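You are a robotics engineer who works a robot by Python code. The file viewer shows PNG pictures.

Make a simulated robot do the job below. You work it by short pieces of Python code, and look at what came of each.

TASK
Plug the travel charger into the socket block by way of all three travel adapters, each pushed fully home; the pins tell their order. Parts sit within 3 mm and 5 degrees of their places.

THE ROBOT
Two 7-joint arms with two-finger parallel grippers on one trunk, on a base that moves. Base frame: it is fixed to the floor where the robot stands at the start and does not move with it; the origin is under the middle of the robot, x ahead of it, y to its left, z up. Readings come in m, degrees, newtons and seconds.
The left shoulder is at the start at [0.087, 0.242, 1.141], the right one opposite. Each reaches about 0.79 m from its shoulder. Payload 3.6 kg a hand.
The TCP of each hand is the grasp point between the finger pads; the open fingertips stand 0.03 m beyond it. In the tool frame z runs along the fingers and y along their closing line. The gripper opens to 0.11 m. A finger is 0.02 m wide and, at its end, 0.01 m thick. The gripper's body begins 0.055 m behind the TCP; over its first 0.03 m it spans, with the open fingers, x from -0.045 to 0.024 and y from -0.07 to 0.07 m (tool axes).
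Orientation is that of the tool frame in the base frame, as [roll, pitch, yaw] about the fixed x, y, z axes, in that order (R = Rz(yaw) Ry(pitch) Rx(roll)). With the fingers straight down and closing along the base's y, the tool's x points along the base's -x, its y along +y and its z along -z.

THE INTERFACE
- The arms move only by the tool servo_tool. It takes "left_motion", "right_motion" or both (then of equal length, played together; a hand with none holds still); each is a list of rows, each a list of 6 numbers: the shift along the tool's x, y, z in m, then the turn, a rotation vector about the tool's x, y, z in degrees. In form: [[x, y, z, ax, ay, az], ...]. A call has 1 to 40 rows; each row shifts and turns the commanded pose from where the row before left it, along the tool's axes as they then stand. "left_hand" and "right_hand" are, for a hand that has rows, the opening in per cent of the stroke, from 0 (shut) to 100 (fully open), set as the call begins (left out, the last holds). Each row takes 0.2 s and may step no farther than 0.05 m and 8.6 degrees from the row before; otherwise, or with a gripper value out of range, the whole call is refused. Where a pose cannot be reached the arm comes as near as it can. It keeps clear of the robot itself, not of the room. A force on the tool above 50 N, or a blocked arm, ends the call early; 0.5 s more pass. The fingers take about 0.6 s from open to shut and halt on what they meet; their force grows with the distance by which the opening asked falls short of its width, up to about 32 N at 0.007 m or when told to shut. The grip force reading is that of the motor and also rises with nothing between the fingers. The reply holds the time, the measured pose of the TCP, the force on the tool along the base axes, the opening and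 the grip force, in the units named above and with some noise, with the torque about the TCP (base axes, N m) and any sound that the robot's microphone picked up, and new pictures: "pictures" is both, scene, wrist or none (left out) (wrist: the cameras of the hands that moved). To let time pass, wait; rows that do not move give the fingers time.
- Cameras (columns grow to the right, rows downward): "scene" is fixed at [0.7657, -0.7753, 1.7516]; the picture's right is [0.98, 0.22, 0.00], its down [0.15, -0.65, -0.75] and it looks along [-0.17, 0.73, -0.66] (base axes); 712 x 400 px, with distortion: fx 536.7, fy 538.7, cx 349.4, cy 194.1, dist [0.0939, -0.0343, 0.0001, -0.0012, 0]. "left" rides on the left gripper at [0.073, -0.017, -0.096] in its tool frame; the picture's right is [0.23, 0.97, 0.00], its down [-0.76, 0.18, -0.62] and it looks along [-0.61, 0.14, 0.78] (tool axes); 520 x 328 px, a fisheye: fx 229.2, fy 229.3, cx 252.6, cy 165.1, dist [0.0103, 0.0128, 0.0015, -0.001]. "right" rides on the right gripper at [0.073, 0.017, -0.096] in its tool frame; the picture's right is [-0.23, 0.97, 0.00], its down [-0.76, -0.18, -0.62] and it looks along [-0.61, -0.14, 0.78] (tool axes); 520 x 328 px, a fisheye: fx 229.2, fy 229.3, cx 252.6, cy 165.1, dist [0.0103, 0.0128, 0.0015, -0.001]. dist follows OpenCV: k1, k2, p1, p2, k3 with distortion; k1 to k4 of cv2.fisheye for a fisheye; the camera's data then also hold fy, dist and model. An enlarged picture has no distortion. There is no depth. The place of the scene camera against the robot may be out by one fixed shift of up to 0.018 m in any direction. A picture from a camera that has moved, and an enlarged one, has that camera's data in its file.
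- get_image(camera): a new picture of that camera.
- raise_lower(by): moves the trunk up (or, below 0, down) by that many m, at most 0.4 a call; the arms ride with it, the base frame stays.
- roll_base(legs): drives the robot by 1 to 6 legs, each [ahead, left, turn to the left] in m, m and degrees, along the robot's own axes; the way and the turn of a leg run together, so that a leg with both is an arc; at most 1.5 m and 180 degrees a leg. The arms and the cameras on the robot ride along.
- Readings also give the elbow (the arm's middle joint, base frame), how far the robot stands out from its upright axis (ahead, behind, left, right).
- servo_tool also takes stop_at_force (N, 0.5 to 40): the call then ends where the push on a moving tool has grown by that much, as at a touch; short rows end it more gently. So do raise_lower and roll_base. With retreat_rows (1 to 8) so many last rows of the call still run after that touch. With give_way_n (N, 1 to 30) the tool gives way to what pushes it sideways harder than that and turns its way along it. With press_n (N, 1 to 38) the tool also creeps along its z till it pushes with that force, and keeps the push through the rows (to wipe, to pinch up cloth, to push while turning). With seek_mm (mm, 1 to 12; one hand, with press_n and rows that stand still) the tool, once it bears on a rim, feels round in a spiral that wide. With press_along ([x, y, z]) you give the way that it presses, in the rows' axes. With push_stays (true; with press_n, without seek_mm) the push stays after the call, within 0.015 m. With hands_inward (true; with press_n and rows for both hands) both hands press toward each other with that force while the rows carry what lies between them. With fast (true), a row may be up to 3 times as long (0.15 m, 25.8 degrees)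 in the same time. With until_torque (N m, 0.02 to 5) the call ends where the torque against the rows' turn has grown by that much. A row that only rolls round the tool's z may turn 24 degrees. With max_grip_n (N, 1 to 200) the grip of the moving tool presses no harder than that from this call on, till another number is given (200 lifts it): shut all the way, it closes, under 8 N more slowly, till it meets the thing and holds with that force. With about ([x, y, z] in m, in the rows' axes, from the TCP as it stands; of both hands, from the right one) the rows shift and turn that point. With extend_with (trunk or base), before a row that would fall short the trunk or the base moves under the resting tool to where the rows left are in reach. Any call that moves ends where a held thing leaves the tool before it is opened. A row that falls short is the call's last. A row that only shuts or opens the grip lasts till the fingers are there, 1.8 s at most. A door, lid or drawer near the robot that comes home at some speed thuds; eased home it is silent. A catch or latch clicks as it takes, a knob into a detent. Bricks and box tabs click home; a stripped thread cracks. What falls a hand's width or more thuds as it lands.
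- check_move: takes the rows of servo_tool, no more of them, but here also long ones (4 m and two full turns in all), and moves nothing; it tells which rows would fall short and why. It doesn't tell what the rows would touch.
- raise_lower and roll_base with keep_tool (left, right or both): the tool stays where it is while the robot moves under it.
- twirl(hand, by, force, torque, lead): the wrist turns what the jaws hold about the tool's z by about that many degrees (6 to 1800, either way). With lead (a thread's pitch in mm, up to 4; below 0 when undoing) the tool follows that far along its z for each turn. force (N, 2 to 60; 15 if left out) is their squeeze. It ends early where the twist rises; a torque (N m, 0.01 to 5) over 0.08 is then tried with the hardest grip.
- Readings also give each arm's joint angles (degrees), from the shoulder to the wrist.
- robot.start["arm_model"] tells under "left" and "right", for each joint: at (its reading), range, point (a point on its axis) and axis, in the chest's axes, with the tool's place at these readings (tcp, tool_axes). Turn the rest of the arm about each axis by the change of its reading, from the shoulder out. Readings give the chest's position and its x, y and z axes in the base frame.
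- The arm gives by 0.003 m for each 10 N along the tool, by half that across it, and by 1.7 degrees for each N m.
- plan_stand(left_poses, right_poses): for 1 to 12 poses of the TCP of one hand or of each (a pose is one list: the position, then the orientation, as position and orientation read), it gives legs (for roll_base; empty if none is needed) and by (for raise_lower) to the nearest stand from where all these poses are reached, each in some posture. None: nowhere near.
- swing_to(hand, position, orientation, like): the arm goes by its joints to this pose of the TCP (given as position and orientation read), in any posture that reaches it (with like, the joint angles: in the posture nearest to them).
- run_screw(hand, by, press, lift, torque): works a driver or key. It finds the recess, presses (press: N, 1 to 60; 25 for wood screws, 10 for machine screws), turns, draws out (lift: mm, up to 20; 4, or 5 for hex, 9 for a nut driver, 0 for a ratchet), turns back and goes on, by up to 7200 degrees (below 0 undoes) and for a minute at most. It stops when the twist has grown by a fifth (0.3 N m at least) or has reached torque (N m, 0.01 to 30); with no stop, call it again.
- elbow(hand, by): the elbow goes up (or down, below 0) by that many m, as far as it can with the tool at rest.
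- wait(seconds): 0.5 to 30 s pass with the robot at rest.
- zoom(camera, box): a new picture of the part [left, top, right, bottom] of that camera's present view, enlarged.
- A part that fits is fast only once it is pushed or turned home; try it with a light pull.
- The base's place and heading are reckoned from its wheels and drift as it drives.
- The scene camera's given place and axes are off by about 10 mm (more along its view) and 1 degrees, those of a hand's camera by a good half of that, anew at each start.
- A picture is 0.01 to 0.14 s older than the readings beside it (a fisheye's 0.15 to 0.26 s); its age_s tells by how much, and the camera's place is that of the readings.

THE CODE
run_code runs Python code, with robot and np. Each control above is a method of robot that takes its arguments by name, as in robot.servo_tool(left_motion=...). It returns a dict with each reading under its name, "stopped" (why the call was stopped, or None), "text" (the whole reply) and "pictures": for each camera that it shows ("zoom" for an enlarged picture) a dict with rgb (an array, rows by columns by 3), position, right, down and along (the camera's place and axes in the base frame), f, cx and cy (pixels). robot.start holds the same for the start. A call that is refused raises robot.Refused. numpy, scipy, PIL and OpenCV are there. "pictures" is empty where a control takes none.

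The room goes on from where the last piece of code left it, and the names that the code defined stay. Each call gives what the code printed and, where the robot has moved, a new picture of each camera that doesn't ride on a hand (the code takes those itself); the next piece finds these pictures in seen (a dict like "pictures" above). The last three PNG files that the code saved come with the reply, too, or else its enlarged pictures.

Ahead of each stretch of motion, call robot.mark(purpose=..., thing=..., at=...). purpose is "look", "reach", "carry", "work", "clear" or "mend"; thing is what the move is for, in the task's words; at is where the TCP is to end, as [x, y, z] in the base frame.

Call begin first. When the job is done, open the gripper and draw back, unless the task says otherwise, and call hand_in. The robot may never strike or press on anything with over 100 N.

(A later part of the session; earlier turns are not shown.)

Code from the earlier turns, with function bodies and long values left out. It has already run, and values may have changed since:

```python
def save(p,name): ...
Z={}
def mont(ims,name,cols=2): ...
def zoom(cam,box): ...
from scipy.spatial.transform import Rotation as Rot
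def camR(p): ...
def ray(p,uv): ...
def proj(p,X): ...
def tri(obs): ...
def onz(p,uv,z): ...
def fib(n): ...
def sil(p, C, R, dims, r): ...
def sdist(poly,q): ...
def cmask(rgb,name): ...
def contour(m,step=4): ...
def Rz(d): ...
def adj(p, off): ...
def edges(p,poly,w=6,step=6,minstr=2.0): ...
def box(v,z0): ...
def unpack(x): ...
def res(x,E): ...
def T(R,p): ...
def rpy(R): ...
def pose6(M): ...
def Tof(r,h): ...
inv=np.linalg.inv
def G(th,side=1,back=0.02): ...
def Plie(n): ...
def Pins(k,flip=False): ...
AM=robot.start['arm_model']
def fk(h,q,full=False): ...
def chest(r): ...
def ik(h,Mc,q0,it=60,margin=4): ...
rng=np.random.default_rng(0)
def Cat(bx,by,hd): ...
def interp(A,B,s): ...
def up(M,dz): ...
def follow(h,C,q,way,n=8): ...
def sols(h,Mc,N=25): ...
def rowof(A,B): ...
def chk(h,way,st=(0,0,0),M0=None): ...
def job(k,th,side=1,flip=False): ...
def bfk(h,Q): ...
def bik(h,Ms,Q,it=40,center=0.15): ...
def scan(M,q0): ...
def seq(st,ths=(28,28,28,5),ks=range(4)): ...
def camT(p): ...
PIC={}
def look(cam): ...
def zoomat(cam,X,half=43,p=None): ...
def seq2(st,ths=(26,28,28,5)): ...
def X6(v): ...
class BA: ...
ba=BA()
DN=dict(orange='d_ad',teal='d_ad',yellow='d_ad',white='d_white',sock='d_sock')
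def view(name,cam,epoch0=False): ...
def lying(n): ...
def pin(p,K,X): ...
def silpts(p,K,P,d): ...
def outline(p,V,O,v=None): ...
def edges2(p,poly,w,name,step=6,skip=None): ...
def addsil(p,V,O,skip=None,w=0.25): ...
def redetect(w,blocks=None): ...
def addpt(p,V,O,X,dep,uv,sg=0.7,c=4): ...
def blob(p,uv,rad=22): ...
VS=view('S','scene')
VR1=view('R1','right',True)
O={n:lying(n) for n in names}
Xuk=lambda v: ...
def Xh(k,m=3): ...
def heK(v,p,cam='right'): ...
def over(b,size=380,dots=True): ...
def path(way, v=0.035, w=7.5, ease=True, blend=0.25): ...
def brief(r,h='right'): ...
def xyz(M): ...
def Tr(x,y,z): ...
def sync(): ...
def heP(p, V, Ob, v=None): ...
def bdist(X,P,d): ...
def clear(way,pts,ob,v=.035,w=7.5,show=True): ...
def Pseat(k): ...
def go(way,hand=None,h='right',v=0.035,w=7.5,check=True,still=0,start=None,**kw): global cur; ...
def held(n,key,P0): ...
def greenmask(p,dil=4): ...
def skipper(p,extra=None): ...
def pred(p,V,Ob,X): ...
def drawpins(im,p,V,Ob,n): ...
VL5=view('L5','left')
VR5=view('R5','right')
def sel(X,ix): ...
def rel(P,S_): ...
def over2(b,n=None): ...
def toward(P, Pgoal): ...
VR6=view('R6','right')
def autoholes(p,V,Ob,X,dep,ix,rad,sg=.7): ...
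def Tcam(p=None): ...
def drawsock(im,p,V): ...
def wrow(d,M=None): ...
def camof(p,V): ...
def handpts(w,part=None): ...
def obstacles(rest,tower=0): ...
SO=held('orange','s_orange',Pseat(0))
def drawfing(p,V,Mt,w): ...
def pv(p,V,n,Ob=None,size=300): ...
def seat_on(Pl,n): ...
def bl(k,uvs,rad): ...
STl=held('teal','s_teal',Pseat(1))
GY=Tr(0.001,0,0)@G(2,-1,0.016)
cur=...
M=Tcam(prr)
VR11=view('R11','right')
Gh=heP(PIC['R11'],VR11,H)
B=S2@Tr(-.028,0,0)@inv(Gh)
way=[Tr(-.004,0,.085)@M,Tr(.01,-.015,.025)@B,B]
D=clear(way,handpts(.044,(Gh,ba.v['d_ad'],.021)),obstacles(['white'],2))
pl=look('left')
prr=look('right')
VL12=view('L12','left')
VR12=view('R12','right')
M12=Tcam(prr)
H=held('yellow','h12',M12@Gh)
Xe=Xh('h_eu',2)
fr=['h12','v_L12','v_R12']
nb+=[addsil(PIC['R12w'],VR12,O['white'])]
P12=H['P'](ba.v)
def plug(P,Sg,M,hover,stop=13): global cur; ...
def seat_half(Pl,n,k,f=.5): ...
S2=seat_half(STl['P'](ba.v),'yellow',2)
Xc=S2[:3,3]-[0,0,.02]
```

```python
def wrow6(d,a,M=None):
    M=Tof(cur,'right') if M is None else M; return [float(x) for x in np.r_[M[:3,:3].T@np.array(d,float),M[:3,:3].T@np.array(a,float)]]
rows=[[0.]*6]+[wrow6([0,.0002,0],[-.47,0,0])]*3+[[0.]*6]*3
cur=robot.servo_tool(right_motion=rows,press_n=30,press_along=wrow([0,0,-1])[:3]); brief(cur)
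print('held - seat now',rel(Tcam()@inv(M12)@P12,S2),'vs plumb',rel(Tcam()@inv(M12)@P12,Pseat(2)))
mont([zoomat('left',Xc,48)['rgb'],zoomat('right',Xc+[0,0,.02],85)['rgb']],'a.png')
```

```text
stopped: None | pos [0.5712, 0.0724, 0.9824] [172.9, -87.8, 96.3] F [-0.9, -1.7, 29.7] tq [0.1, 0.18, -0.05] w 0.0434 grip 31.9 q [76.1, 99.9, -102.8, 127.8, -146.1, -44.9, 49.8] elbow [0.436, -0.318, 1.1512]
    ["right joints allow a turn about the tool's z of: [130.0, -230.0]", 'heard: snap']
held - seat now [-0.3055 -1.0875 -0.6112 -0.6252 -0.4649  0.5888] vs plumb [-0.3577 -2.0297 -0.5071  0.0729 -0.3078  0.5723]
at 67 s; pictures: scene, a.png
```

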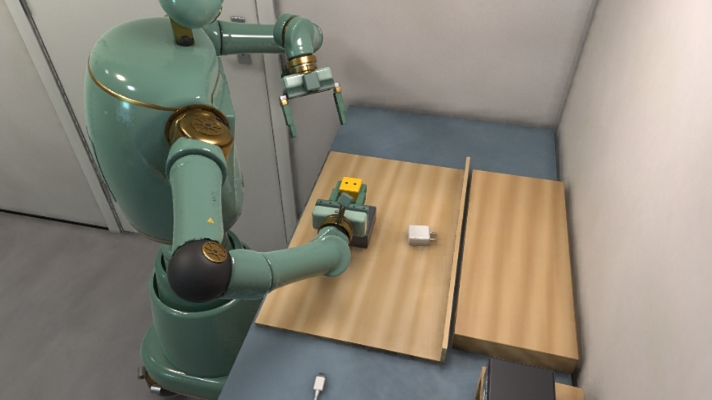

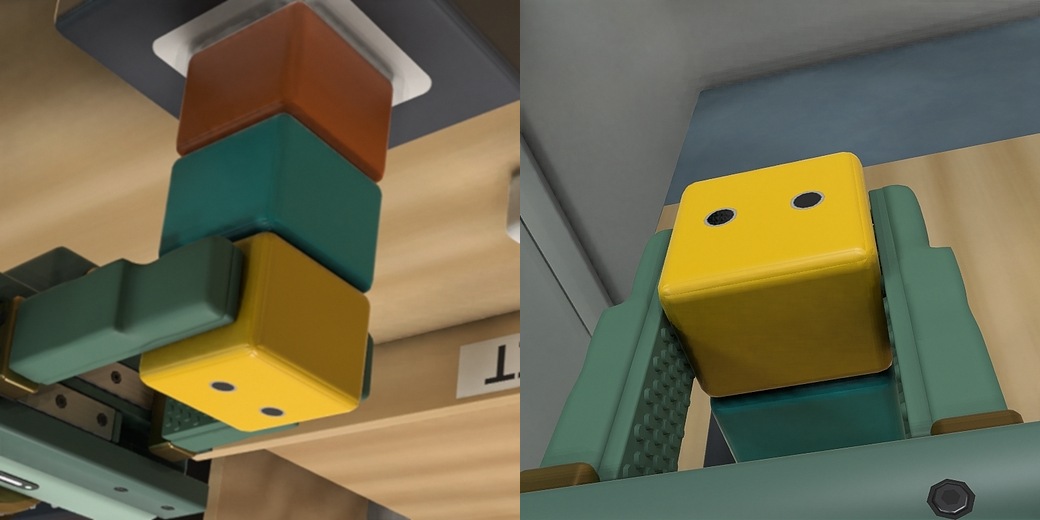

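```python
robot.mark(purpose='clear',thing='yellow travel adapter',at=xyz(Tof(cur,'right')))
cur=robot.servo_tool(right_motion=[wrow6([0,0,.0036],[.35,0,0])]*2); brief(cur)
M=Tcam(); print('vs plumb',rel(M@inv(M12)@P12,Pseat(2)))
GW=Tr(0.004,0,0)@G(0,-1,0.022)
A=O['white']['P'](ba.v)@GW; pre=A@Tr(0,0,-.034)
way=[M@Tr(0.003,0,-.06),Tr(.012,-.035,.055)@pre,pre]
D=clear(way,handpts(.06),obstacles(['white'],3)); print((D[:,-3]*1e3).round())
B=up(Pseat(3),.027)@GW
w=[M]+way+[A,Tr(.012,-.02,.14)@A,Tr(.02,-.02,.03)@B,B,Pseat(3)@GW,Pseat(3)@GW@Tr(0,0,-.1)]
print(robot.check_move(right_motion=[rowof(a,b) for a,b in zip(w[:-1],w[1:])])['text'])
X=handpts(.06)@A[:3,:3].T+A[:3,3]; print({k:round(float(bdist(X,*o))*1e3,1) for k,o in obstacles(['white'],3).items()})
```

```text
stopped: None | pos [0.5713, 0.0725, 0.9825] [176.5, -87.8, 92.6] F [-3.5, -1.5, 2.4] tq [-0.01, 0.08, 0.06] w 0.0434 grip 32.4 q [76.0, 100.2, -102.6, 128.3, -146.0, -44.4, 49.5] elbow [0.4316, -0.3192, 1.1484]
    ["right joints allow a turn about the tool's z of: [130.0, -230.0]"]
vs plumb [-0.2115 -1.9692 -0.4118 -0.001  -0.1764  0.349 ]
{'board': (40, 21), 'rail': (60, 20), 'shelf': (80, 19), 'boxes': (146, 6), 'sock': (46, 9), 'white': (15, 21), 'tower': (7, 0), 'Lfing': (128, 0), 'Lbody': (196, 21)} 22
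[ 7. 14. 24. 23. 23. 23. 24. 25. 28. 35. 44. 55. 68. 81. 94. 94. 89. 84. 74. 54. 39. 36.]
right hand would fall short: row 2, 3, 4, 5, 6 (row 2: joint 2, 5 at its end (1 is at the shoulder); short by 0.043 m and 31.0 degrees; another posture of the arm reaches the last pose; with extend_with the robot looks for a place from which the rows are in reach)
{'board': 5.6, 'rail': 51.4, 'shelf': 64.3, 'boxes': 245.9, 'sock': 71.5, 'white': 8.3, 'tower': 35.5, 'Lfing': 151.7, 'Lbody': 197.3}
at 68 s; pictures: scene
```

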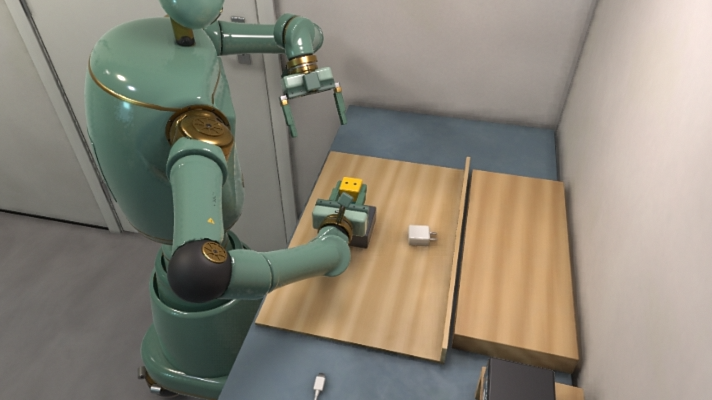

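```python
def tooldown(camaz,p,tilt=0):
    xx=Rz(camaz)@np.array([1.,0,0]); z=np.array([0,0,-1.]); return T(np.c_[xx,np.cross(z,xx),z],p)@T(Rot.from_euler('y',-tilt,degrees=True).as_matrix(),[0,0,0])
ret=M@Tr(0.003,0,-.06)
print('fine rows, direct:',robot.check_move(right_motion=path([M]+way))['text'][:150])
opts={}
for az,tilt,pp in [(-90,45,(.65,-.01,1.0)),(-90,30,(.68,0,1.0)),(-100,20,(.70,0.0,.99)),(-80,40,(.66,-.02,.99)),(-110,30,(.68,0.01,1.0)),(-90,0,(.72,.02,.98))]:
    mid=tooldown(az,pp,tilt); wy=[ret,mid,Tr(.008,-.02,.04)@pre,pre]; opts[az,tilt]=wy
    rows=path([M]+wy); print(az,tilt,mid[:3,2].round(2),len(rows),robot.check_move(right_motion=rows+[rowof(pre,A)])['text'][:150])
    clear(wy,handpts(.06),obstacles(['white'],3))
```

```text
fine rows, direct: right hand would fall short: row 16, 17, 18, 19, 20, 21 (row 16: joint 2, 5 at its end (1 is at the shoulder); short by 0.009 m and 7.0 degrees; anoth
Traceback (most recent call last):
  File "code61", line 9, in <module>
    rows=path([M]+wy); print(az,tilt,mid[:3,2].round(2),len(rows),robot.check_move(right_motion=rows+[rowof(pre,A)])['text'][:150])
                                                                  ~~~~~~~~~~~~~~~~^^^^^^^^^^^^^^^^^^^^^^^^^^^^^^^^^^
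Refused: the rows must be a list of 1 to 40 entries
at 68 s; pictures: scene
```

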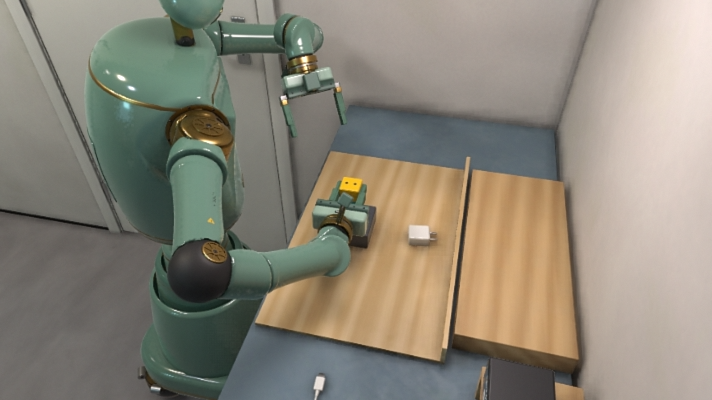

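```python
for th in (0,8):
    GW=Tr(0.003,0,0)@G(th,1,0.0225)
    A=O['white']['P'](ba.v)@GW; pre=A@Tr(0,0,-.034)
    way=[ret,Tr(.005,-.03,.055)@pre,pre]
    rows=path([M]+way); print(th,len(rows),robot.check_move(right_motion=rows+[rowof(pre,A)])['text'][:200])
    D=clear(way,handpts(.06),obstacles(['white'],3)); print((D[:,-3]*1e3).round())
    B=up(Pseat(3),.027)@GW
    w=[M]+way+[A,Tr(.0,-.02,.12)@A,Tr(.02,-.02,.03)@B,B,Pseat(3)@GW,Pseat(3)@GW@Tr(0,0,-.1)]
    print(robot.check_move(right_motion=[rowof(a,b) for a,b in zip(w[:-1],w[1:])])['text'][:250])
    for Q_ in (A,Pseat(3)@GW):
        X=handpts(.06)@Q_[:3,:3].T+Q_[:3,3]; print({k:round(float(bdist(X,*o))*1e3,1) for k,o in obstacles(['white'],3).items()})
```

```text
0 21 right hand would fall short: row 14, 15, 16, 17, 18, 19 (row 14: joint 2, 5 at its end (1 is at the shoulder); short by 0.009 m and 6.0 degrees; another posture of the arm reaches the last pose; with 
{'board': (40, 20), 'rail': (62, 19), 'shelf': (83, 19), 'boxes': (226, 16), 'sock': (58, 0), 'white': (15, 20), 'tower': (-2, 6), 'Lfing': (128, 0), 'Lbody': (196, 20)} 21
[ 7. 13. 20. 13.  6. -0. -2.  6. 13. 20. 28. 28. 27. 35. 47. 61. 76. 89. 90. 90. 89.]
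right hand would fall short: row 2, 3, 4, 5, 6, 7, 8, 9 (row 2: joint 2, 5 at its end (1 is at the shoulder); short by 0.055 m and 35.0 degrees; another posture of the arm reaches the last pose; with extend_with the robot looks for a place from which
{'board': 6.1, 'rail': 61.2, 'shelf': 75.6, 'boxes': 250.4, 'sock': 72.4, 'white': 8.3, 'tower': 89.5, 'Lfing': 160.9, 'Lbody': 196.5}
{'board': 69.1, 'rail': 199.0, 'shelf': 217.9, 'boxes': 260.6, 'sock': 59.1, 'white': 149.8, 'tower': 14.3, 'Lfing': 105.4, 'Lbody': 171.6}
8 20 every row is in reach
{'board': (38, 19), 'rail': (66, 18), 'shelf': (87, 18), 'boxes': (231, 15), 'sock': (58, 0), 'white': (14, 19), 'tower': (-1, 5), 'Lfing': (128, 0), 'Lbody': (170, 19)} 20
[ 7. 13. 20. 12.  5. -1. -1.  8. 12. 20. 26. 20. 22. 31. 44. 59. 72. 74. 71. 70.]
every row is in reach
{'board': 4.8, 'rail': 61.7, 'shelf': 82.6, 'boxes': 253.4, 'sock': 60.0, 'white': 8.3, 'tower': 69.7, 'Lfing': 148.8, 'Lbody': 174.7}
{'board': 84.6, 'rail': 204.8, 'shelf': 223.3, 'boxes': 262.2, 'sock': 77.5, 'white': 159.7, 'tower': 13.9, 'Lfing': 104.7, 'Lbody': 171.6}
at 68 s; pictures: scene
```

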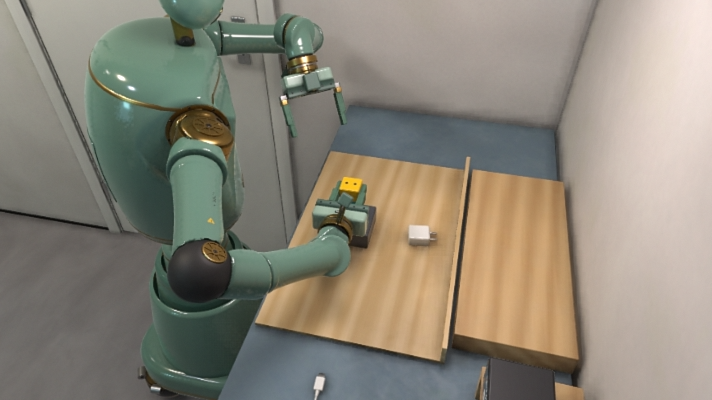

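```python
GW=Tr(0.003,0,0)@G(10,1,0.023)
A=O['white']['P'](ba.v)@GW; pre=A@Tr(0,0,-.034); ret=M@Tr(0.003,0,-.062)
cand=[]
for s_,pp in [(.4,(.65,-.01,.995)),(.5,(.68,0,.99)),(.3,(.64,-.02,.99)),(.6,(.70,0.01,.985))]:
  for dz in (0,-20,20):
    mid=interp(ret,pre,s_); mid=T(Rz(dz)@mid[:3,:3],pp)
    wy=[ret,mid,Tr(0,-.008,.035)@pre,pre]; rows=path([M]+wy)
    t=robot.check_move(right_motion=rows+[rowof(pre,A)])['text']; print(s_,pp,dz,len(rows),t[:110])
    if 'every' in t: D=clear(wy,handpts(.061),obstacles(['white'],3)); print((D[:,-3]*1e3).round()); cand.append(wy)
```

```text
0.4 (0.65, -0.01, 0.995) 0 19 every row is in reach
{'board': (38, 18), 'rail': (67, 18), 'shelf': (88, 18), 'boxes': (215, 8), 'sock': (58, 0), 'white': (14, 18), 'tower': (8, 0), 'Lfing': (128, 0), 'Lbody': (164, 18)} 19
[ 8. 14. 26. 25. 25. 25. 30. 37. 43. 44. 43. 26. 16. 24. 36. 53. 67. 66. 64.]
0.4 (0.65, -0.01, 0.995) -20 20 every row is in reach
{'board': (38, 19), 'rail': (67, 19), 'shelf': (88, 19), 'boxes': (228, 11), 'sock': (58, 0), 'white': (14, 19), 'tower': (8, 0), 'Lfing': (127, 0), 'Lbody': (164, 19)} 20
[ 8. 14. 25. 23. 22. 21. 21. 27. 35. 42. 43. 36. 19. 11. 21. 34. 53. 67. 66. 64.]
0.4 (0.65, -0.01, 0.995) 20 20 right hand would fall short: row 14, 15, 16, 17, 18 (row 14: joint 2, 5 at its end (1 is at the shoulder); sho
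0.5 (0.68, 0, 0.99) 0 19 right hand would fall short: row 14, 15, 16, 17 (row 14: joint 2 at its end (1 is at the shoulder); short by 0
0.5 (0.68, 0, 0.99) -20 20 every row is in reach
{'board': (38, 19), 'rail': (67, 19), 'shelf': (88, 19), 'boxes': (217, 11), 'sock': (58, 0), 'white': (14, 19), 'tower': (8, 0), 'Lfing': (127, 0), 'Lbody': (164, 19)} 20
[ 8. 14. 24. 21. 18. 16. 18. 26. 38. 44. 48. 36. 22. 19. 29. 40. 55. 67. 66. 64.]
0.5 (0.68, 0, 0.99) 20 20 right hand would fall short: row 14, 15, 16, 17, 18 (row 14: joint 2, 5 at its end (1 is at the shoulder); sho
0.3 (0.64, -0.02, 0.99) 0 19 every row is in reach
{'board': (38, 18), 'rail': (67, 18), 'shelf': (88, 18), 'boxes': (211, 7), 'sock': (58, 0), 'white': (14, 18), 'tower': (8, 0), 'Lfing': (128, 0), 'Lbody': (164, 18)} 19
[ 8. 15. 28. 31. 34. 35. 38. 42. 44. 43. 37. 21. 13. 23. 36. 53. 67. 66. 64.]
0.3 (0.64, -0.02, 0.99) -20 20 every row is in reach
{'board': (38, 19), 'rail': (67, 19), 'shelf': (88, 19), 'boxes': (226, 10), 'sock': (58, 0), 'white': (14, 19), 'tower': (7, 13), 'Lfing': (127, 0), 'Lbody': (164, 19)} 20
[ 8. 14. 26. 26. 27. 28. 30. 37. 42. 45. 43. 31. 14.  7. 20. 34. 53. 67. 66. 64.]
0.3 (0.64, -0.02, 0.99) 20 20 right hand would fall short: row 15, 16, 17, 18 (row 15: joint 2, 5 at its end (1 is at the shoulder); short b
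0.6 (0.7, 0.01, 0.985) 0 19 right hand would fall short: row 14, 15, 16, 17 (row 14: joint 2 at its end (1 is at the shoulder); short by 0
0.6 (0.7, 0.01, 0.985) -20 20 every row is in reach
{'board': (38, 19), 'rail': (67, 19), 'shelf': (88, 19), 'boxes': (212, 12), 'sock': (58, 0), 'white': (14, 19), 'tower': (8, 0), 'Lfing': (127, 0), 'Lbody': (164, 19)} 20
[ 8. 14. 24. 19. 16. 12. 14. 23. 33. 41. 42. 32. 24. 27. 37. 45. 57. 68. 66. 64.]
0.6 (0.7, 0.01, 0.985) 20 20 right hand would fall short: row 14, 15, 16, 17, 18 (row 14: joint 2, 5 at its end (1 is at the shoulder); sho
at 68 s; pictures: scene
```

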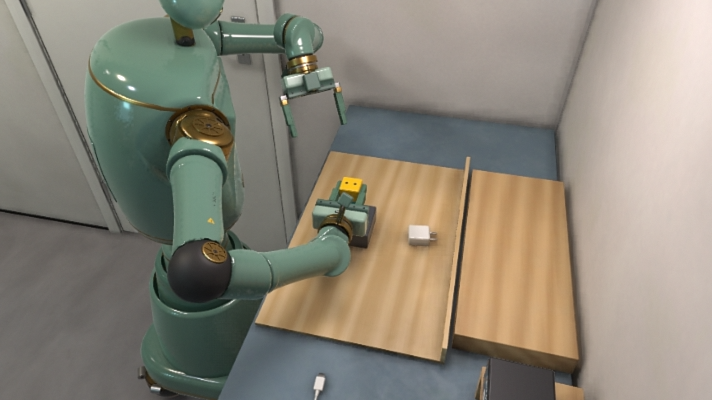

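```python
Cn=chest(cur); qn=np.array(cur['right_joint angles']); print(rel(Cn@fk('right',qn),M))
Qs=bik('right',np.tile(inv(Cn)@pre,(60,1,1)),rng.uniform(*np.array(AM['right']['range']).T,(60,7)),it=70,center=0.05)
for q,e,m in zip(*Qs):
    if e<1e-3 and q[5]<0: print(q.round(),m.round(),(Cn@np.r_[fk('right',q,True)[1][3],1])[:3].round(2))
ret=M@Tr(0.005,0,-.065)
q1,_=ik('right',inv(Cn)@ret,qn); print('retreat',q1.round())
for hz,q0 in ((.0,[75,65,-75,100,-125,95,10]),(.04,[75,65,-75,100,-125,95,10]),(.04,[60,75,-55,100,-135,95,10]),(.04,[100,62,-105,98,-120,86,30])):
    top=pre@Tr(0,0,-hz); q2,e=ik('right',inv(Cn)@top,q0); print(hz,q2.round(),(Cn@np.r_[fk('right',q2,True)[1][3],1])[:3].round(2))
    ob=obstacles(['white'],3); pts=handpts(.061); D=[];tr=[]
    for s_ in np.linspace(0,1,16):
        Mq=Cn@fk('right',q1+(q2-q1)*s_); X=pts@Mq[:3,:3].T+Mq[:3,3]; D.append([bdist(X,*ob[k]) for k in ob]); tr.append(Mq[:3,3])
    D=np.array(D); print({k:round(D[:,i].min()*1e3) for i,k in enumerate(ob)},(D[:,-3]*1e3).round(),np.array(tr)[::3].round(2).tolist())
```

```text
[ 0.5439  0.1127  0.3122  0.0249 -0.0359 -0.167 ]
[  74.   59.  -62.  107.  108. -115.  -80.] 37.0 [ 0.58 -0.18  1.07]
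[-44. 130.  35. 107. 113. -65. -95.] 17.0 [ 0.58 -0.14  1.25]
[  57.   52.  -38.  107.  109. -134.  -74.] 30.0 [ 0.57 -0.16  1.02]
[  57.   51.  -38.  107.  109. -134.  -74.] 30.0 [ 0.57 -0.16  1.02]
[-48. 127.  42. 107. 111. -70. -93.] 18.0 [ 0.58 -0.15  1.23]
[  64.   56.  -49.  107.  108. -124.  -77.] 37.0 [ 0.57 -0.17  1.04]
[ 114.   60. -113.  107.  109.  -87.  -88.] 34.0 [ 0.58 -0.17  1.17]
[-48. 127.  41. 107. 112. -70. -93.] 18.0 [ 0.58 -0.15  1.23]
[-44. 130.  35. 107. 113. -65. -95.] 17.0 [ 0.58 -0.14  1.25]
[  56.   51.  -36.  107.  110. -136.  -74.] 28.0 [ 0.56 -0.15  1.01]
[-42. 132.  32. 107. 114. -62. -96.] 15.0 [ 0.58 -0.14  1.26]
retreat [  74.  109. -102.  124. -148.  -60.   60.]
0.0 [  84.   62.  -76.  107. -140.  107.   30.] [ 0.58 -0.18  1.1 ]
{'board': 26, 'rail': -5, 'shelf': 6, 'boxes': 181, 'sock': 35, 'white': 5, 'tower': 11, 'Lfing': 133, 'Lbody': 164} [30. 11. 14. 38. 42. 49. 56. 58. 54. 53. 57. 57. 62. 62. 66. 64.] [[0.57, 0.01, 0.99], [0.67, 0.04, 0.96], [0.75, 0.05, 0.94], [0.78, 0.06, 0.92], [0.77, 0.07, 0.91], [0.72, 0.09, 0.92]]
0.04 [  89.   62.  -75.  109. -139.  113.   28.] [ 0.58 -0.18  1.12]
{'board': 56, 'rail': 13, 'shelf': 22, 'boxes': 182, 'sock': 45, 'white': 36, 'tower': 10, 'Lfing': 128, 'Lbody': 164} [30. 10. 16. 40. 43. 50. 57. 58. 54. 54. 58. 63. 67. 71. 72. 64.] [[0.57, 0.01, 0.99], [0.68, 0.04, 0.97], [0.75, 0.06, 0.95], [0.79, 0.06, 0.94], [0.77, 0.07, 0.94], [0.72, 0.09, 0.96]]
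0.04 [  77.   60.  -59.  109. -150.  123.   20.] [ 0.58 -0.18  1.08]
{'board': 65, 'rail': 23, 'shelf': 28, 'boxes': 180, 'sock': 42, 'white': 40, 'tower': 9, 'Lfing': 128, 'Lbody': 164} [30.  9. 18. 43. 42. 55. 62. 61. 59. 60. 63. 66. 69. 73. 73. 64.] [[0.57, 0.01, 0.99], [0.68, 0.04, 0.97], [0.76, 0.06, 0.96], [0.8, 0.06, 0.95], [0.78, 0.07, 0.95], [0.72, 0.09, 0.96]]
0.04 [ 112.   62. -103.  109. -125.   98.   37.] [ 0.58 -0.18  1.17]
{'board': 40, 'rail': 9, 'shelf': 25, 'boxes': 185, 'sock': 45, 'white': 27, 'tower': 11, 'Lfing': 128, 'Lbody': 164} [30. 11. 11. 33. 39. 37. 44. 45. 43. 43. 49. 56. 63. 68. 69. 64.] [[0.57, 0.01, 0.99], [0.67, 0.04, 0.97], [0.74, 0.06, 0.95], [0.77, 0.08, 0.93], [0.76, 0.09, 0.93], [0.72, 0.09, 0.96]]
at 68 s; pictures: none, as the robot has not moved
```

```python
def mk(dz,dp=(0,0,0),s2=.9):
    mid=interp(ret,pre,.4); mid=T(Rz(dz)@mid[:3,:3],np.array([.655,-.025,.995])+dp)
    m2=T(interp(mid,pre,s2)[:3,:3],np.array([.728,.035,.975])+dp); return [ret,mid,m2,pre@Tr(0,0,-.025),pre]
for dz,dp in [(-15,(0,0,0)),(-5,(0,0,0)),(-25,(0,0,0)),(5,(0,0,0)),(-15,(.015,0,0)),(-15,(-.015,0,0)),(-15,(0,.015,0)),(-15,(0,-.015,0)),(-15,(0,0,.015)),(-15,(0,0,-.015))]:
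    wy=mk(dz,dp); rows=path([M]+wy); print(dz,dp,len(rows),robot.check_move(right_motion=rows+[rowof(pre,A)])['text'][:110])
way=mk(-15); D=clear(way,handpts(.061),obstacles(['white'],3)); print((D[:,-3]*1e3).round())
```

```text
-15 (0, 0, 0) 20 every row is in reach
-5 (0, 0, 0) 20 right hand would fall short: row 14, 15, 16, 17, 18 (row 14: joint 2, 5 at its end (1 is at the shoulder); sho
-25 (0, 0, 0) 21 every row is in reach
5 (0, 0, 0) 20 right hand would fall short: row 14, 15, 16, 17, 18 (row 14: joint 2, 5 at its end (1 is at the shoulder); sho
-15 (0.015, 0, 0) 20 every row is in reach
-15 (-0.015, 0, 0) 20 every row is in reach
-15 (0, 0.015, 0) 20 every row is in reach
-15 (0, -0.015, 0) 21 every row is in reach
-15 (0, 0, 0.015) 21 every row is in reach
-15 (0, 0, -0.015) 20 every row is in reach
{'board': (38, 19), 'rail': (67, 19), 'shelf': (88, 19), 'boxes': (205, 13), 'sock': (58, 0), 'white': (14, 19), 'tower': (8, 0), 'Lfing': (127, 0), 'Lbody': (164, 18)} 20
[ 8. 15. 29. 29. 30. 31. 34. 43. 52. 60. 62. 52. 39. 35. 45. 59. 63. 64. 64. 64.]
at 68 s; pictures: scene
```

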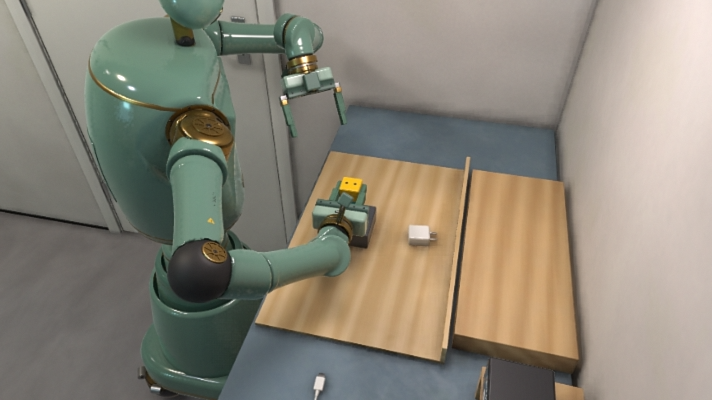

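```python
way=mk(-24,(.004,-.004,0)); D=clear(way,handpts(.061),obstacles(['white'],3),v=.03,w=6.5); print((D[:,-3]*1e3).round())
assert D[2:,-3].min()>.022
cur=robot.servo_tool(right_motion=[wrow([-.0003,0,.0006])],right_hand=56); brief(cur)
robot.mark(purpose='reach',thing='travel charger',at=xyz(A))
go(way,start=Tcam(),still=2,v=.03,w=6.5)
prr=look('right'); pl=look('left'); Xw=O['white']['P'](ba.v)[:3,3]
PIC['R13']=zoomat('right',Xw+[.005,0,.01],80,prr); PIC['L13w']=zoomat('left',Xw+[0,0,.02],32,pl); PIC['S13w']=zoomat('scene',Xw+[0,0,.015],40)
PIC['L13']=zoomat('left',Pseat(1)[:3,3]-[0,0,.005],62,pl); PIC['S13']=zoomat('scene',Pseat(1)[:3,3]-[0,0,.015],52)
mont([PIC[k]['rgb'] for k in('R13','L13w','L13')],'a.png',3); mont([PIC[k]['rgb'] for k in('S13w','S13')],'b.png',2)
print('cam-based TCP minus goal',rel(Tcam(prr),way[-1]))
```

```text
{'board': (38, 23), 'rail': (67, 23), 'shelf': (88, 23), 'boxes': (203, 17), 'sock': (56, 0), 'white': (14, 23), 'tower': (8, 0), 'Lfing': (126, 0), 'Lbody': (164, 22)} 24
[ 8. 11. 25. 29. 29. 30. 30. 32. 39. 47. 57. 63. 66. 57. 45. 37. 37. 46. 59. 66. 65. 65. 65. 64.]
stopped: None | pos [0.5745, 0.0718, 0.9814] [177.7, -87.8, 91.2] F [-0.4, 0.6, 0.8] tq [0.04, 0.02, 0.01] w 0.0612 grip 0.1 q [75.8, 100.1, -102.7, 128.2, -145.9, -44.6, 49.3] elbow [0.4358, -0.3173, 1.1495]
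    ["right joints allow a turn about the tool's z of: [130.0, -230.0]"]
stopped: None | pos [0.7253, 0.0897, 0.9193] [179.8, -9.8, 9.0] F [-0.4, 0.0, 0.4] tq [0.02, -0.01, -0.02] w 0.0612 grip 0.0 q [71.1, 59.0, -58.7, 106.9, -150.4, 116.3, 22.6] elbow [0.5742, -0.1744, 1.0671]
    ["right joints allow a turn about the tool's z of: [160.0, -210.0]"]
   rows 26 left over (base axes, mm) [-0.962   3.1132  2.7435] [ 0.2263 -0.1661  0.3523]
cam-based TCP minus goal [ 0.5123 -0.8602 -1.6721 -0.1048  0.0407 -0.3631]
at 75 s; pictures: scene, a.png, b.png
```

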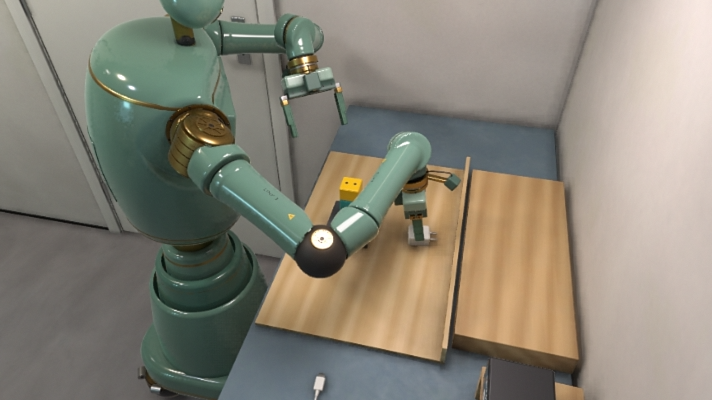

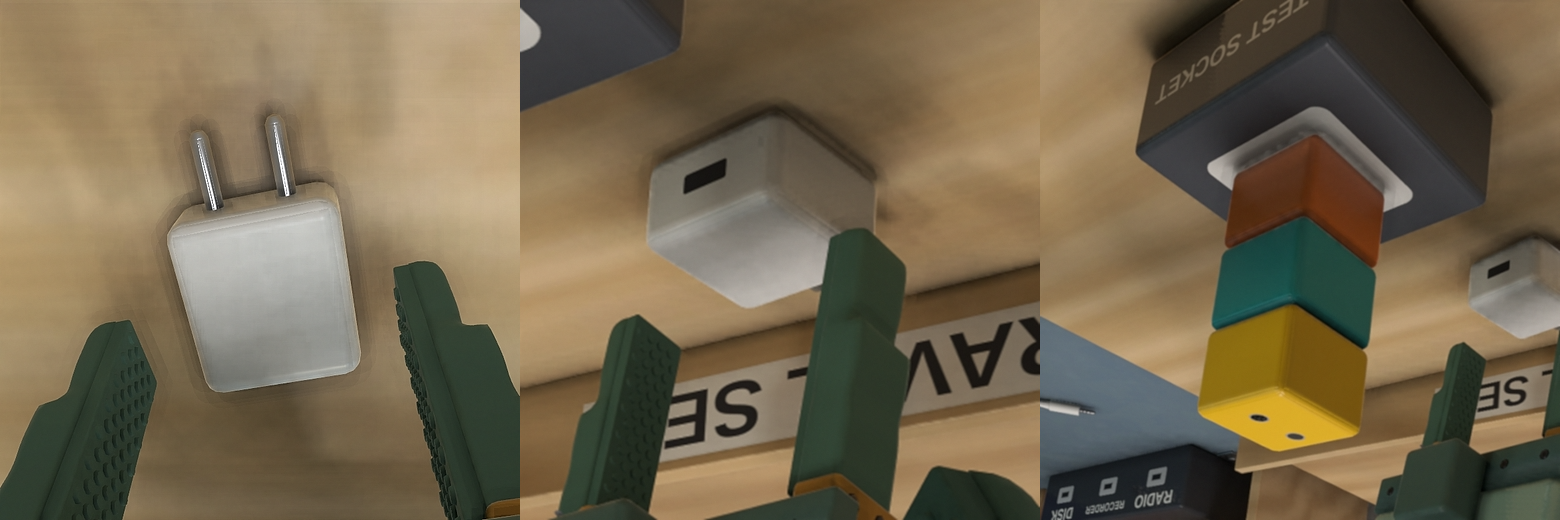

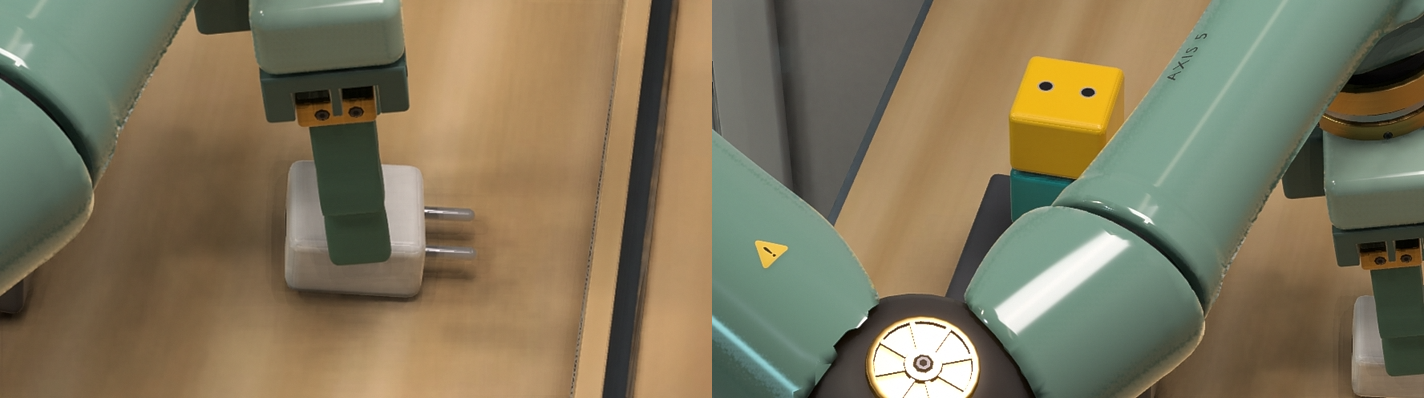

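```python
VL13=view('L13','left'); VR13=view('R13','right')
SY=held('yellow','s_yellow',Pseat(2)); ST2=held('teal','s_teal2',STl['P'](ba.v)); SO2=held('orange','s_orange2',SO['P'](ba.v))
PIC['L13y']=zoomat('left',Pseat(2)[:3,3]-[0,0,.01],43,pl)
ba.add('wp',[.0095,.019,0.,0.],[.0002,.001,.0005,.002])
Xp=lambda v:[[v['d_white'][0]/2+v['wp'][1],s*v['wp'][0],v['wp'][2]] for s in(1,-1)]
Xb=lambda v:[[v['d_white'][0]/2,s*v['wp'][0],v['wp'][2]] for s in(1,-1)]
Xu=lambda v:[[-v['d_white'][0]/2,0,v['wp'][3]]]
W=O['white']
for k,V in (('R13',VR13),('S13w',VS),('R6w',VR6),('R1w',VR1)): print(k,pred(PIC[k],V,W,Xp(ba.v)).round().tolist())
print(pred(PIC['L13y'],VL13,SY,Xe(ba.v)).round())
nb=[addpt(PIC['L13'],VL13,SY,Xe,['h_eu'],bl('L13',[(255,436),(218,418)],12)),addpt(PIC['S13'],VS,SY,Xe,['h_eu'],bl('S13',[(376,92),(334,86)],12)),
 addsil(PIC['L13'],VL13,SY),addsil(PIC['L13y'],VL13,SY),addsil(PIC['S13'],VS,SY,skip=lambda q:q[0]>365 and q[1]>125),addsil(PIC['L13'],VL13,ST2,skip=lambda q:q[1]>330 and q[0]<320),addsil(PIC['L13'],VL13,SO2,skip=lambda q:q[1]>250 and q[0]<330),addsil(PIC['L13'],VL13,O['sock'],skip=lambda q:q[1]>215 and 180<q[0]<345),
 addsil(PIC['R13'],VR13,W),addsil(PIC['L13w'],VL13,W,skip=lambda q:q[0]>295 and q[1]>222),addsil(PIC['S13w'],VS,W,skip=lambda q:310<q[0]<385 and q[1]<200),
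 addpt(PIC['L13w'],VL13,W,Xu,['wp'],[blob(PIC['L13w'],(185,176),32)],1),addpt(PIC['R5w'],VR5,W,Xu,['wp'],[blob(PIC['R5w'],(120,300),40)],1),addpt(PIC['L5w'],VL5,W,Xu,['wp'],[blob(PIC['L5w'],pred(PIC['L5w'],VL5,W,Xu(ba.v))[0],32)],1)]
fr=['s_yellow','s_teal2','s_orange2','v_L13','v_R13']; ba.solve(fr,it=3)
for w in (8,4): redetect(w,nb); ba.solve(fr,it=3)
mont([over2(nb[8],'white'),over2(nb[3]),over2(nb[10],'white')[:,100:620]],'a.png',3)
for n in ('v_L13','v_R13'): print(n,ba.v[n])
for nm,Ob,k in (('orange',SO2,0),('teal',ST2,1),('yellow',SY,2)): print(nm,rel(Ob['P'](ba.v),Pseat(k)))
```

```text
R13 [[190.0, 133.0], [266.0, 114.0]]
S13w [[472.0, 212.0], [476.0, 251.0]]
R6w [[349.0, 192.0], [403.0, 252.0]]
R1w [[171.0, 315.0], [145.0, 283.0]]
[[273. 393.]
 [218. 364.]]
v_L13 [ 0.0005 -0.0004  0.0001  0.0007  0.0012  0.0004]
v_R13 [-0.0004  0.0001  0.0001 -0.0001 -0.0005 -0.    ]
orange [ 1.2463 -1.4845 -1.4271  0.3912 -0.7927  0.8682]
teal [ 1.4614 -1.7092 -2.1634 -0.0561 -0.8913 -0.6159]
yellow [ 0.0135 -0.0292 -0.4825 -1.1893 -1.1506 -0.7408]
at 75 s; pictures: a.png
```

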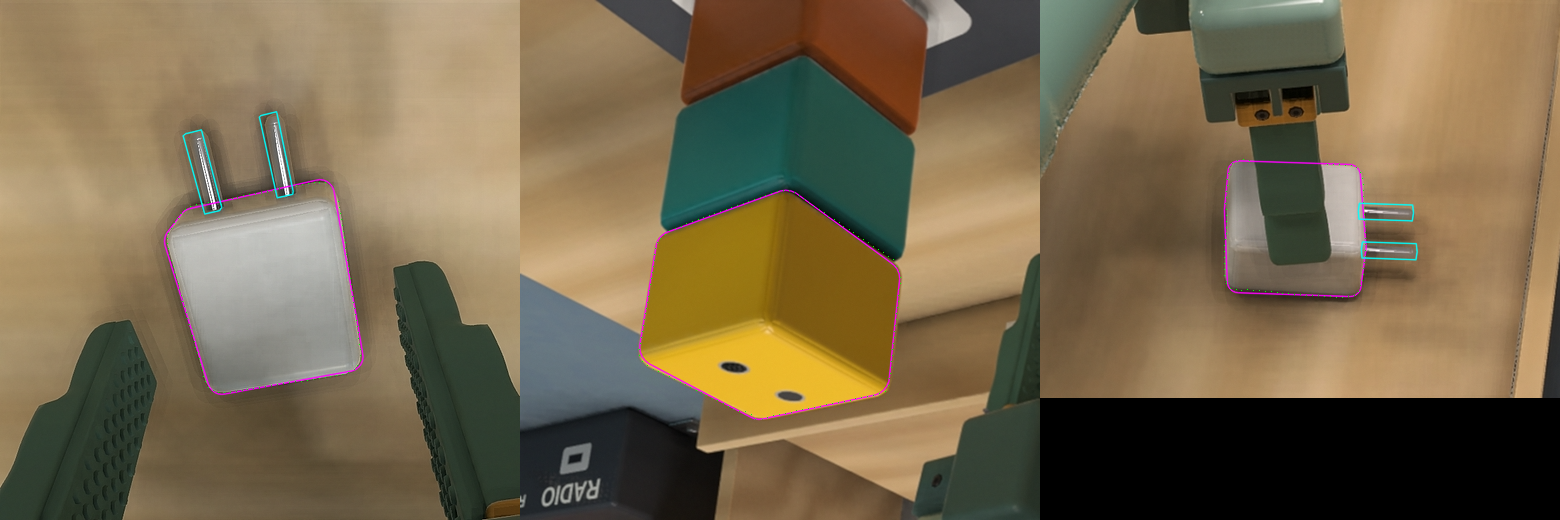

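```python
addpt(PIC['R13'],VR13,W,Xp,['wp'],[(197.5,130),(274,114)],.7); addpt(PIC['S13w'],VS,W,Xp,['wp'],[(474,214.5),(475.5,253.5)],.7)
addpt(PIC['R5w'],VR5,W,Xp,['wp'],[(362,187),(414,249)],1); addpt(PIC['R1w'],VR1,W,Xp,['wp'],[(167,313),(143,283)],1); addpt(Z['white'],VS,W,Xp,['wp'],[(492,189.5),(494.5,241.5)],.7)
for b in ba.blocks[-5:]: b['c']=15
bw=[b for b in ba.blocks if b['kind']=='sil' and b['O'] is W]
ba.solve(['p_white','d_white','wp','v_R13'],it=4)
for w in (6,4,3): redetect(w,bw); ba.solve(['p_white','d_white','wp','v_R13'],it=3)
ba.solve(it=2); sync()
print(ba.v['p_white'],np.degrees(ba.v['p_white'][2]),ba.v['d_white'],ba.v['wp'],[round(float(np.median(np.abs(b['f'](ba.v)))),2) for b in bw+ba.blocks[-5:]])
M=Tcam(prr); Pt=heP(PIC['R13'],VR13,W); print(np.array(rowof(np.eye(4),Pt@GW)),np.array(rowof(M,W['P'](ba.v)@GW)))
A=M@interp(Pt,inv(M)@W['P'](ba.v),.5)@GW
X=handpts(.061)@A[:3,:3].T+A[:3,3]; print({k:round(float(bdist(X,*o))*1e3,1) for k,o in obstacles(['white'],3).items()})
robot.mark(purpose='reach',thing='travel charger',at=xyz(A))
go([A],v=0.012,start=M,stop_at_force=8)
if cur['stopped'] is None:
    cur=robot.servo_tool(right_motion=[[0]*6],right_hand=0); brief(cur)
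prr=look('right'); M=Tcam(prr); print(rel(M,A))
PIC['R14']=zoomat('right',Xw+[.008,0,0],85,prr); PIC['S14']=zoomat('scene',Xw+[0,0,.015],40); VR14=view('R14','right'); H=held('white','h14',W['P'](ba.v))
mont([over2(dict(p=PIC['R14'],V=VR14,O=H,E=[]),'white'),PIC['R14']['rgb'],PIC['S14']['rgb'][:,100:620]],'a.png',3)
```

```text
[0.7312 0.0937 0.1314] 7.529257775077479 [0.0479 0.0437 0.0275 0.0046] [ 0.0095  0.019   0.0004 -0.0005] [0.3, 0.51, 0.53, 0.27, 0.62, 0.27, 0.31, 0.2, 0.32, 0.33, 0.35, 0.56, 0.26, 1.05, 0.54, 0.18]
[-0.0002 -0.0005  0.0324 -0.1746  0.0539  1.4414] [-0.     -0.0008  0.0321 -0.1513  0.0556  1.4208]
{'board': 4.9, 'rail': 62.7, 'shelf': 83.6, 'boxes': 254.2, 'sock': 58.2, 'white': 8.5, 'tower': 65.9, 'Lfing': 145.2, 'Lbody': 168.3}
stopped: None | pos [0.7306, 0.0933, 0.8899] [179.8, -9.8, 7.9] F [0.0, 0.7, 0.5] tq [0.01, -0.01, 0.04] w 0.0612 grip 0.1 q [67.4, 57.5, -58.8, 104.4, -151.4, 112.0, 24.9] elbow [0.5724, -0.174, 1.0532]
    ["right joints allow a turn about the tool's z of: [150.0, -210.0]"]
   rows 5 left over (base axes, mm) [-0.467   0.0911 -1.3163] [ 0.2124 -0.1723 -0.3485]
stopped: None | pos [0.7311, 0.0934, 0.8901] [179.8, -9.7, 8.0] F [0.4, -0.1, -0.6] tq [0.01, 0.03, 0.0] w 0.043 grip 31.9 q [67.5, 57.5, -58.9, 104.2, -151.3, 112.0, 24.7] elbow [0.5724, -0.174, 1.0532]
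    ["right joints allow a turn about the tool's z of: [150.0, -210.0]"]
[ 0.2306  0.2159  1.9546 -0.1823  0.326   0.5109]
at 78 s; pictures: scene, a.png
```

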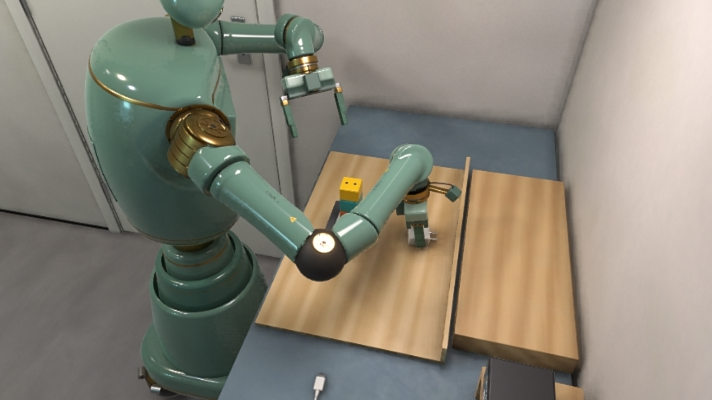

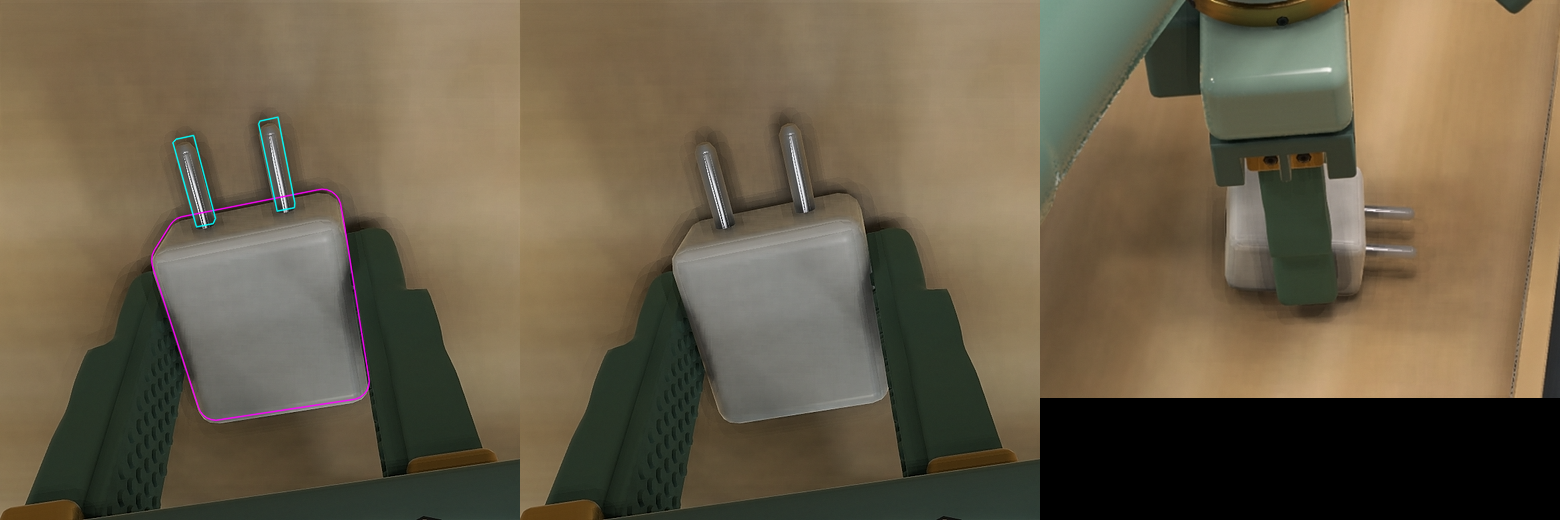

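```python
Gh=inv(M)@W['P'](ba.v)
S3=seat_half(SY['P'](ba.v),'white',2,.3)
B=S3@Tr(-.026,0,0)@inv(Gh)
pts=handpts(.043,(Gh,ba.v['d_white'],.019))
def mkc(dz,dp=(0,0,0)):
    a=Tr(.004,-.015,.09)@M; mid=interp(a,B,.6); mid=T(Rz(dz)@mid[:3,:3],np.array([.67,0.02,1.065])+dp)
    return [a,mid,Tr(.025,-.012,.025)@B,B]
for dz in (0,-15,15,-30):
    wy=mkc(dz); rows=path([M]+wy); print(dz,len(rows),robot.check_move(right_motion=rows+[wrow([0,0,-.036],B),[0,0,-.08,0,0,0]])['text'][:170])
    D=clear(wy,pts,obstacles([],3)); print((D[:,-3]*1e3).round())
```

```text
0 22 every row is in reach
{'board': (16, 0), 'rail': (36, 1), 'shelf': (57, 1), 'boxes': (171, 11), 'sock': (72, 0), 'tower': (8, 21), 'Lfing': (106, 21), 'Lbody': (151, 21)} 22
[70. 76. 82. 90. 96. 91. 81. 72. 64. 59. 57. 59. 62. 59. 49. 40. 34. 28. 29. 29. 15.  8.]
-15 23 every row is in reach
{'board': (16, 0), 'rail': (36, 1), 'shelf': (57, 1), 'boxes': (182, 11), 'sock': (72, 0), 'tower': (8, 22), 'Lfing': (106, 22), 'Lbody': (151, 22)} 23
[70. 76. 82. 89. 93. 95. 87. 79. 72. 65. 60. 58. 60. 62. 60. 56. 46. 39. 30. 28. 29. 15.  8.]
15 23 every row is in reach
{'board': (16, 0), 'rail': (36, 1), 'shelf': (57, 1), 'boxes': (162, 11), 'sock': (72, 0), 'tower': (8, 22), 'Lfing': (106, 22), 'Lbody': (151, 22)} 23
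[70. 76. 81. 89. 97. 90. 80. 71. 63. 60. 60. 63. 65. 55. 46. 40. 34. 29. 28. 30. 29. 15.  8.]
-30 24 every row is in reach
{'board': (16, 0), 'rail': (36, 1), 'shelf': (57, 1), 'boxes': (188, 10), 'sock': (72, 0), 'tower': (8, 23), 'Lfing': (106, 23), 'Lbody': (151, 23)} 24
[70. 76. 82. 88. 91. 92. 90. 83. 77. 72. 67. 64. 62. 64. 64. 61. 58. 51. 42. 32. 28. 29. 15.  8.]
at 78 s; pictures: scene
```

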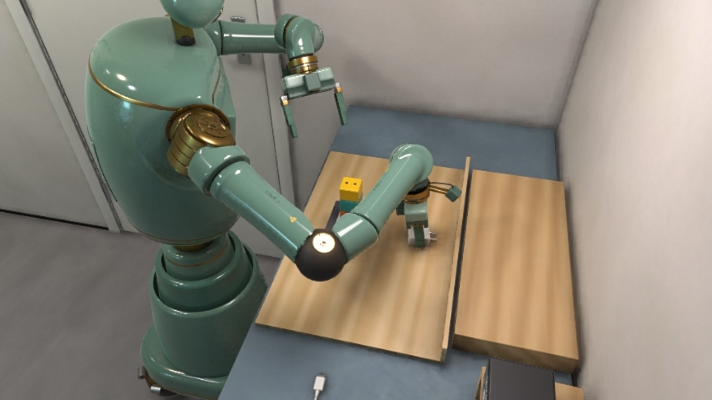

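```python
way=mkc(0)
robot.mark(purpose='carry',thing='travel charger',at=xyz(B))
go(way,start=M,still=2,v=.032,w=7)
pl=look('left'); prr=look('right'); Xc=S3[:3,3]-[0,0,.005]
PIC['L15']=zoomat('left',Xc,60,pl); PIC['R15']=zoomat('right',Xc,100,prr); PIC['S15']=zoomat('scene',Xc,42)
print('cam-based TCP minus goal',rel(Tcam(prr),B))
mont([PIC['L15']['rgb'],PIC['R15']['rgb'],PIC['S15']['rgb'][:,100:620]],'a.png',3); mont([pl['rgb'],prr['rgb']],'b.png')
```

```text
stopped: None | pos [0.5699, 0.0638, 1.0502] [-173.5, 80.3, -85.5] F [-1.0, 0.9, -0.3] tq [-0.02, 0.01, 0.01] w 0.043 grip 31.8 q [54.9, 112.6, -69.4, 136.4, 9.9, 39.6, 43.1] elbow [0.3992, -0.3236, 1.2189]
    ["right joints allow a turn about the tool's z of: [190.0, -280.0]"]
   rows 26 left over (base axes, mm) [1.5112 0.791  1.2198] [-0.3445  0.2209  0.328 ]
cam-based TCP minus goal [-2.2316 -0.3706 -0.9934  0.4102 -0.2884 -0.4226]
at 83 s; pictures: scene, a.png, b.png
```

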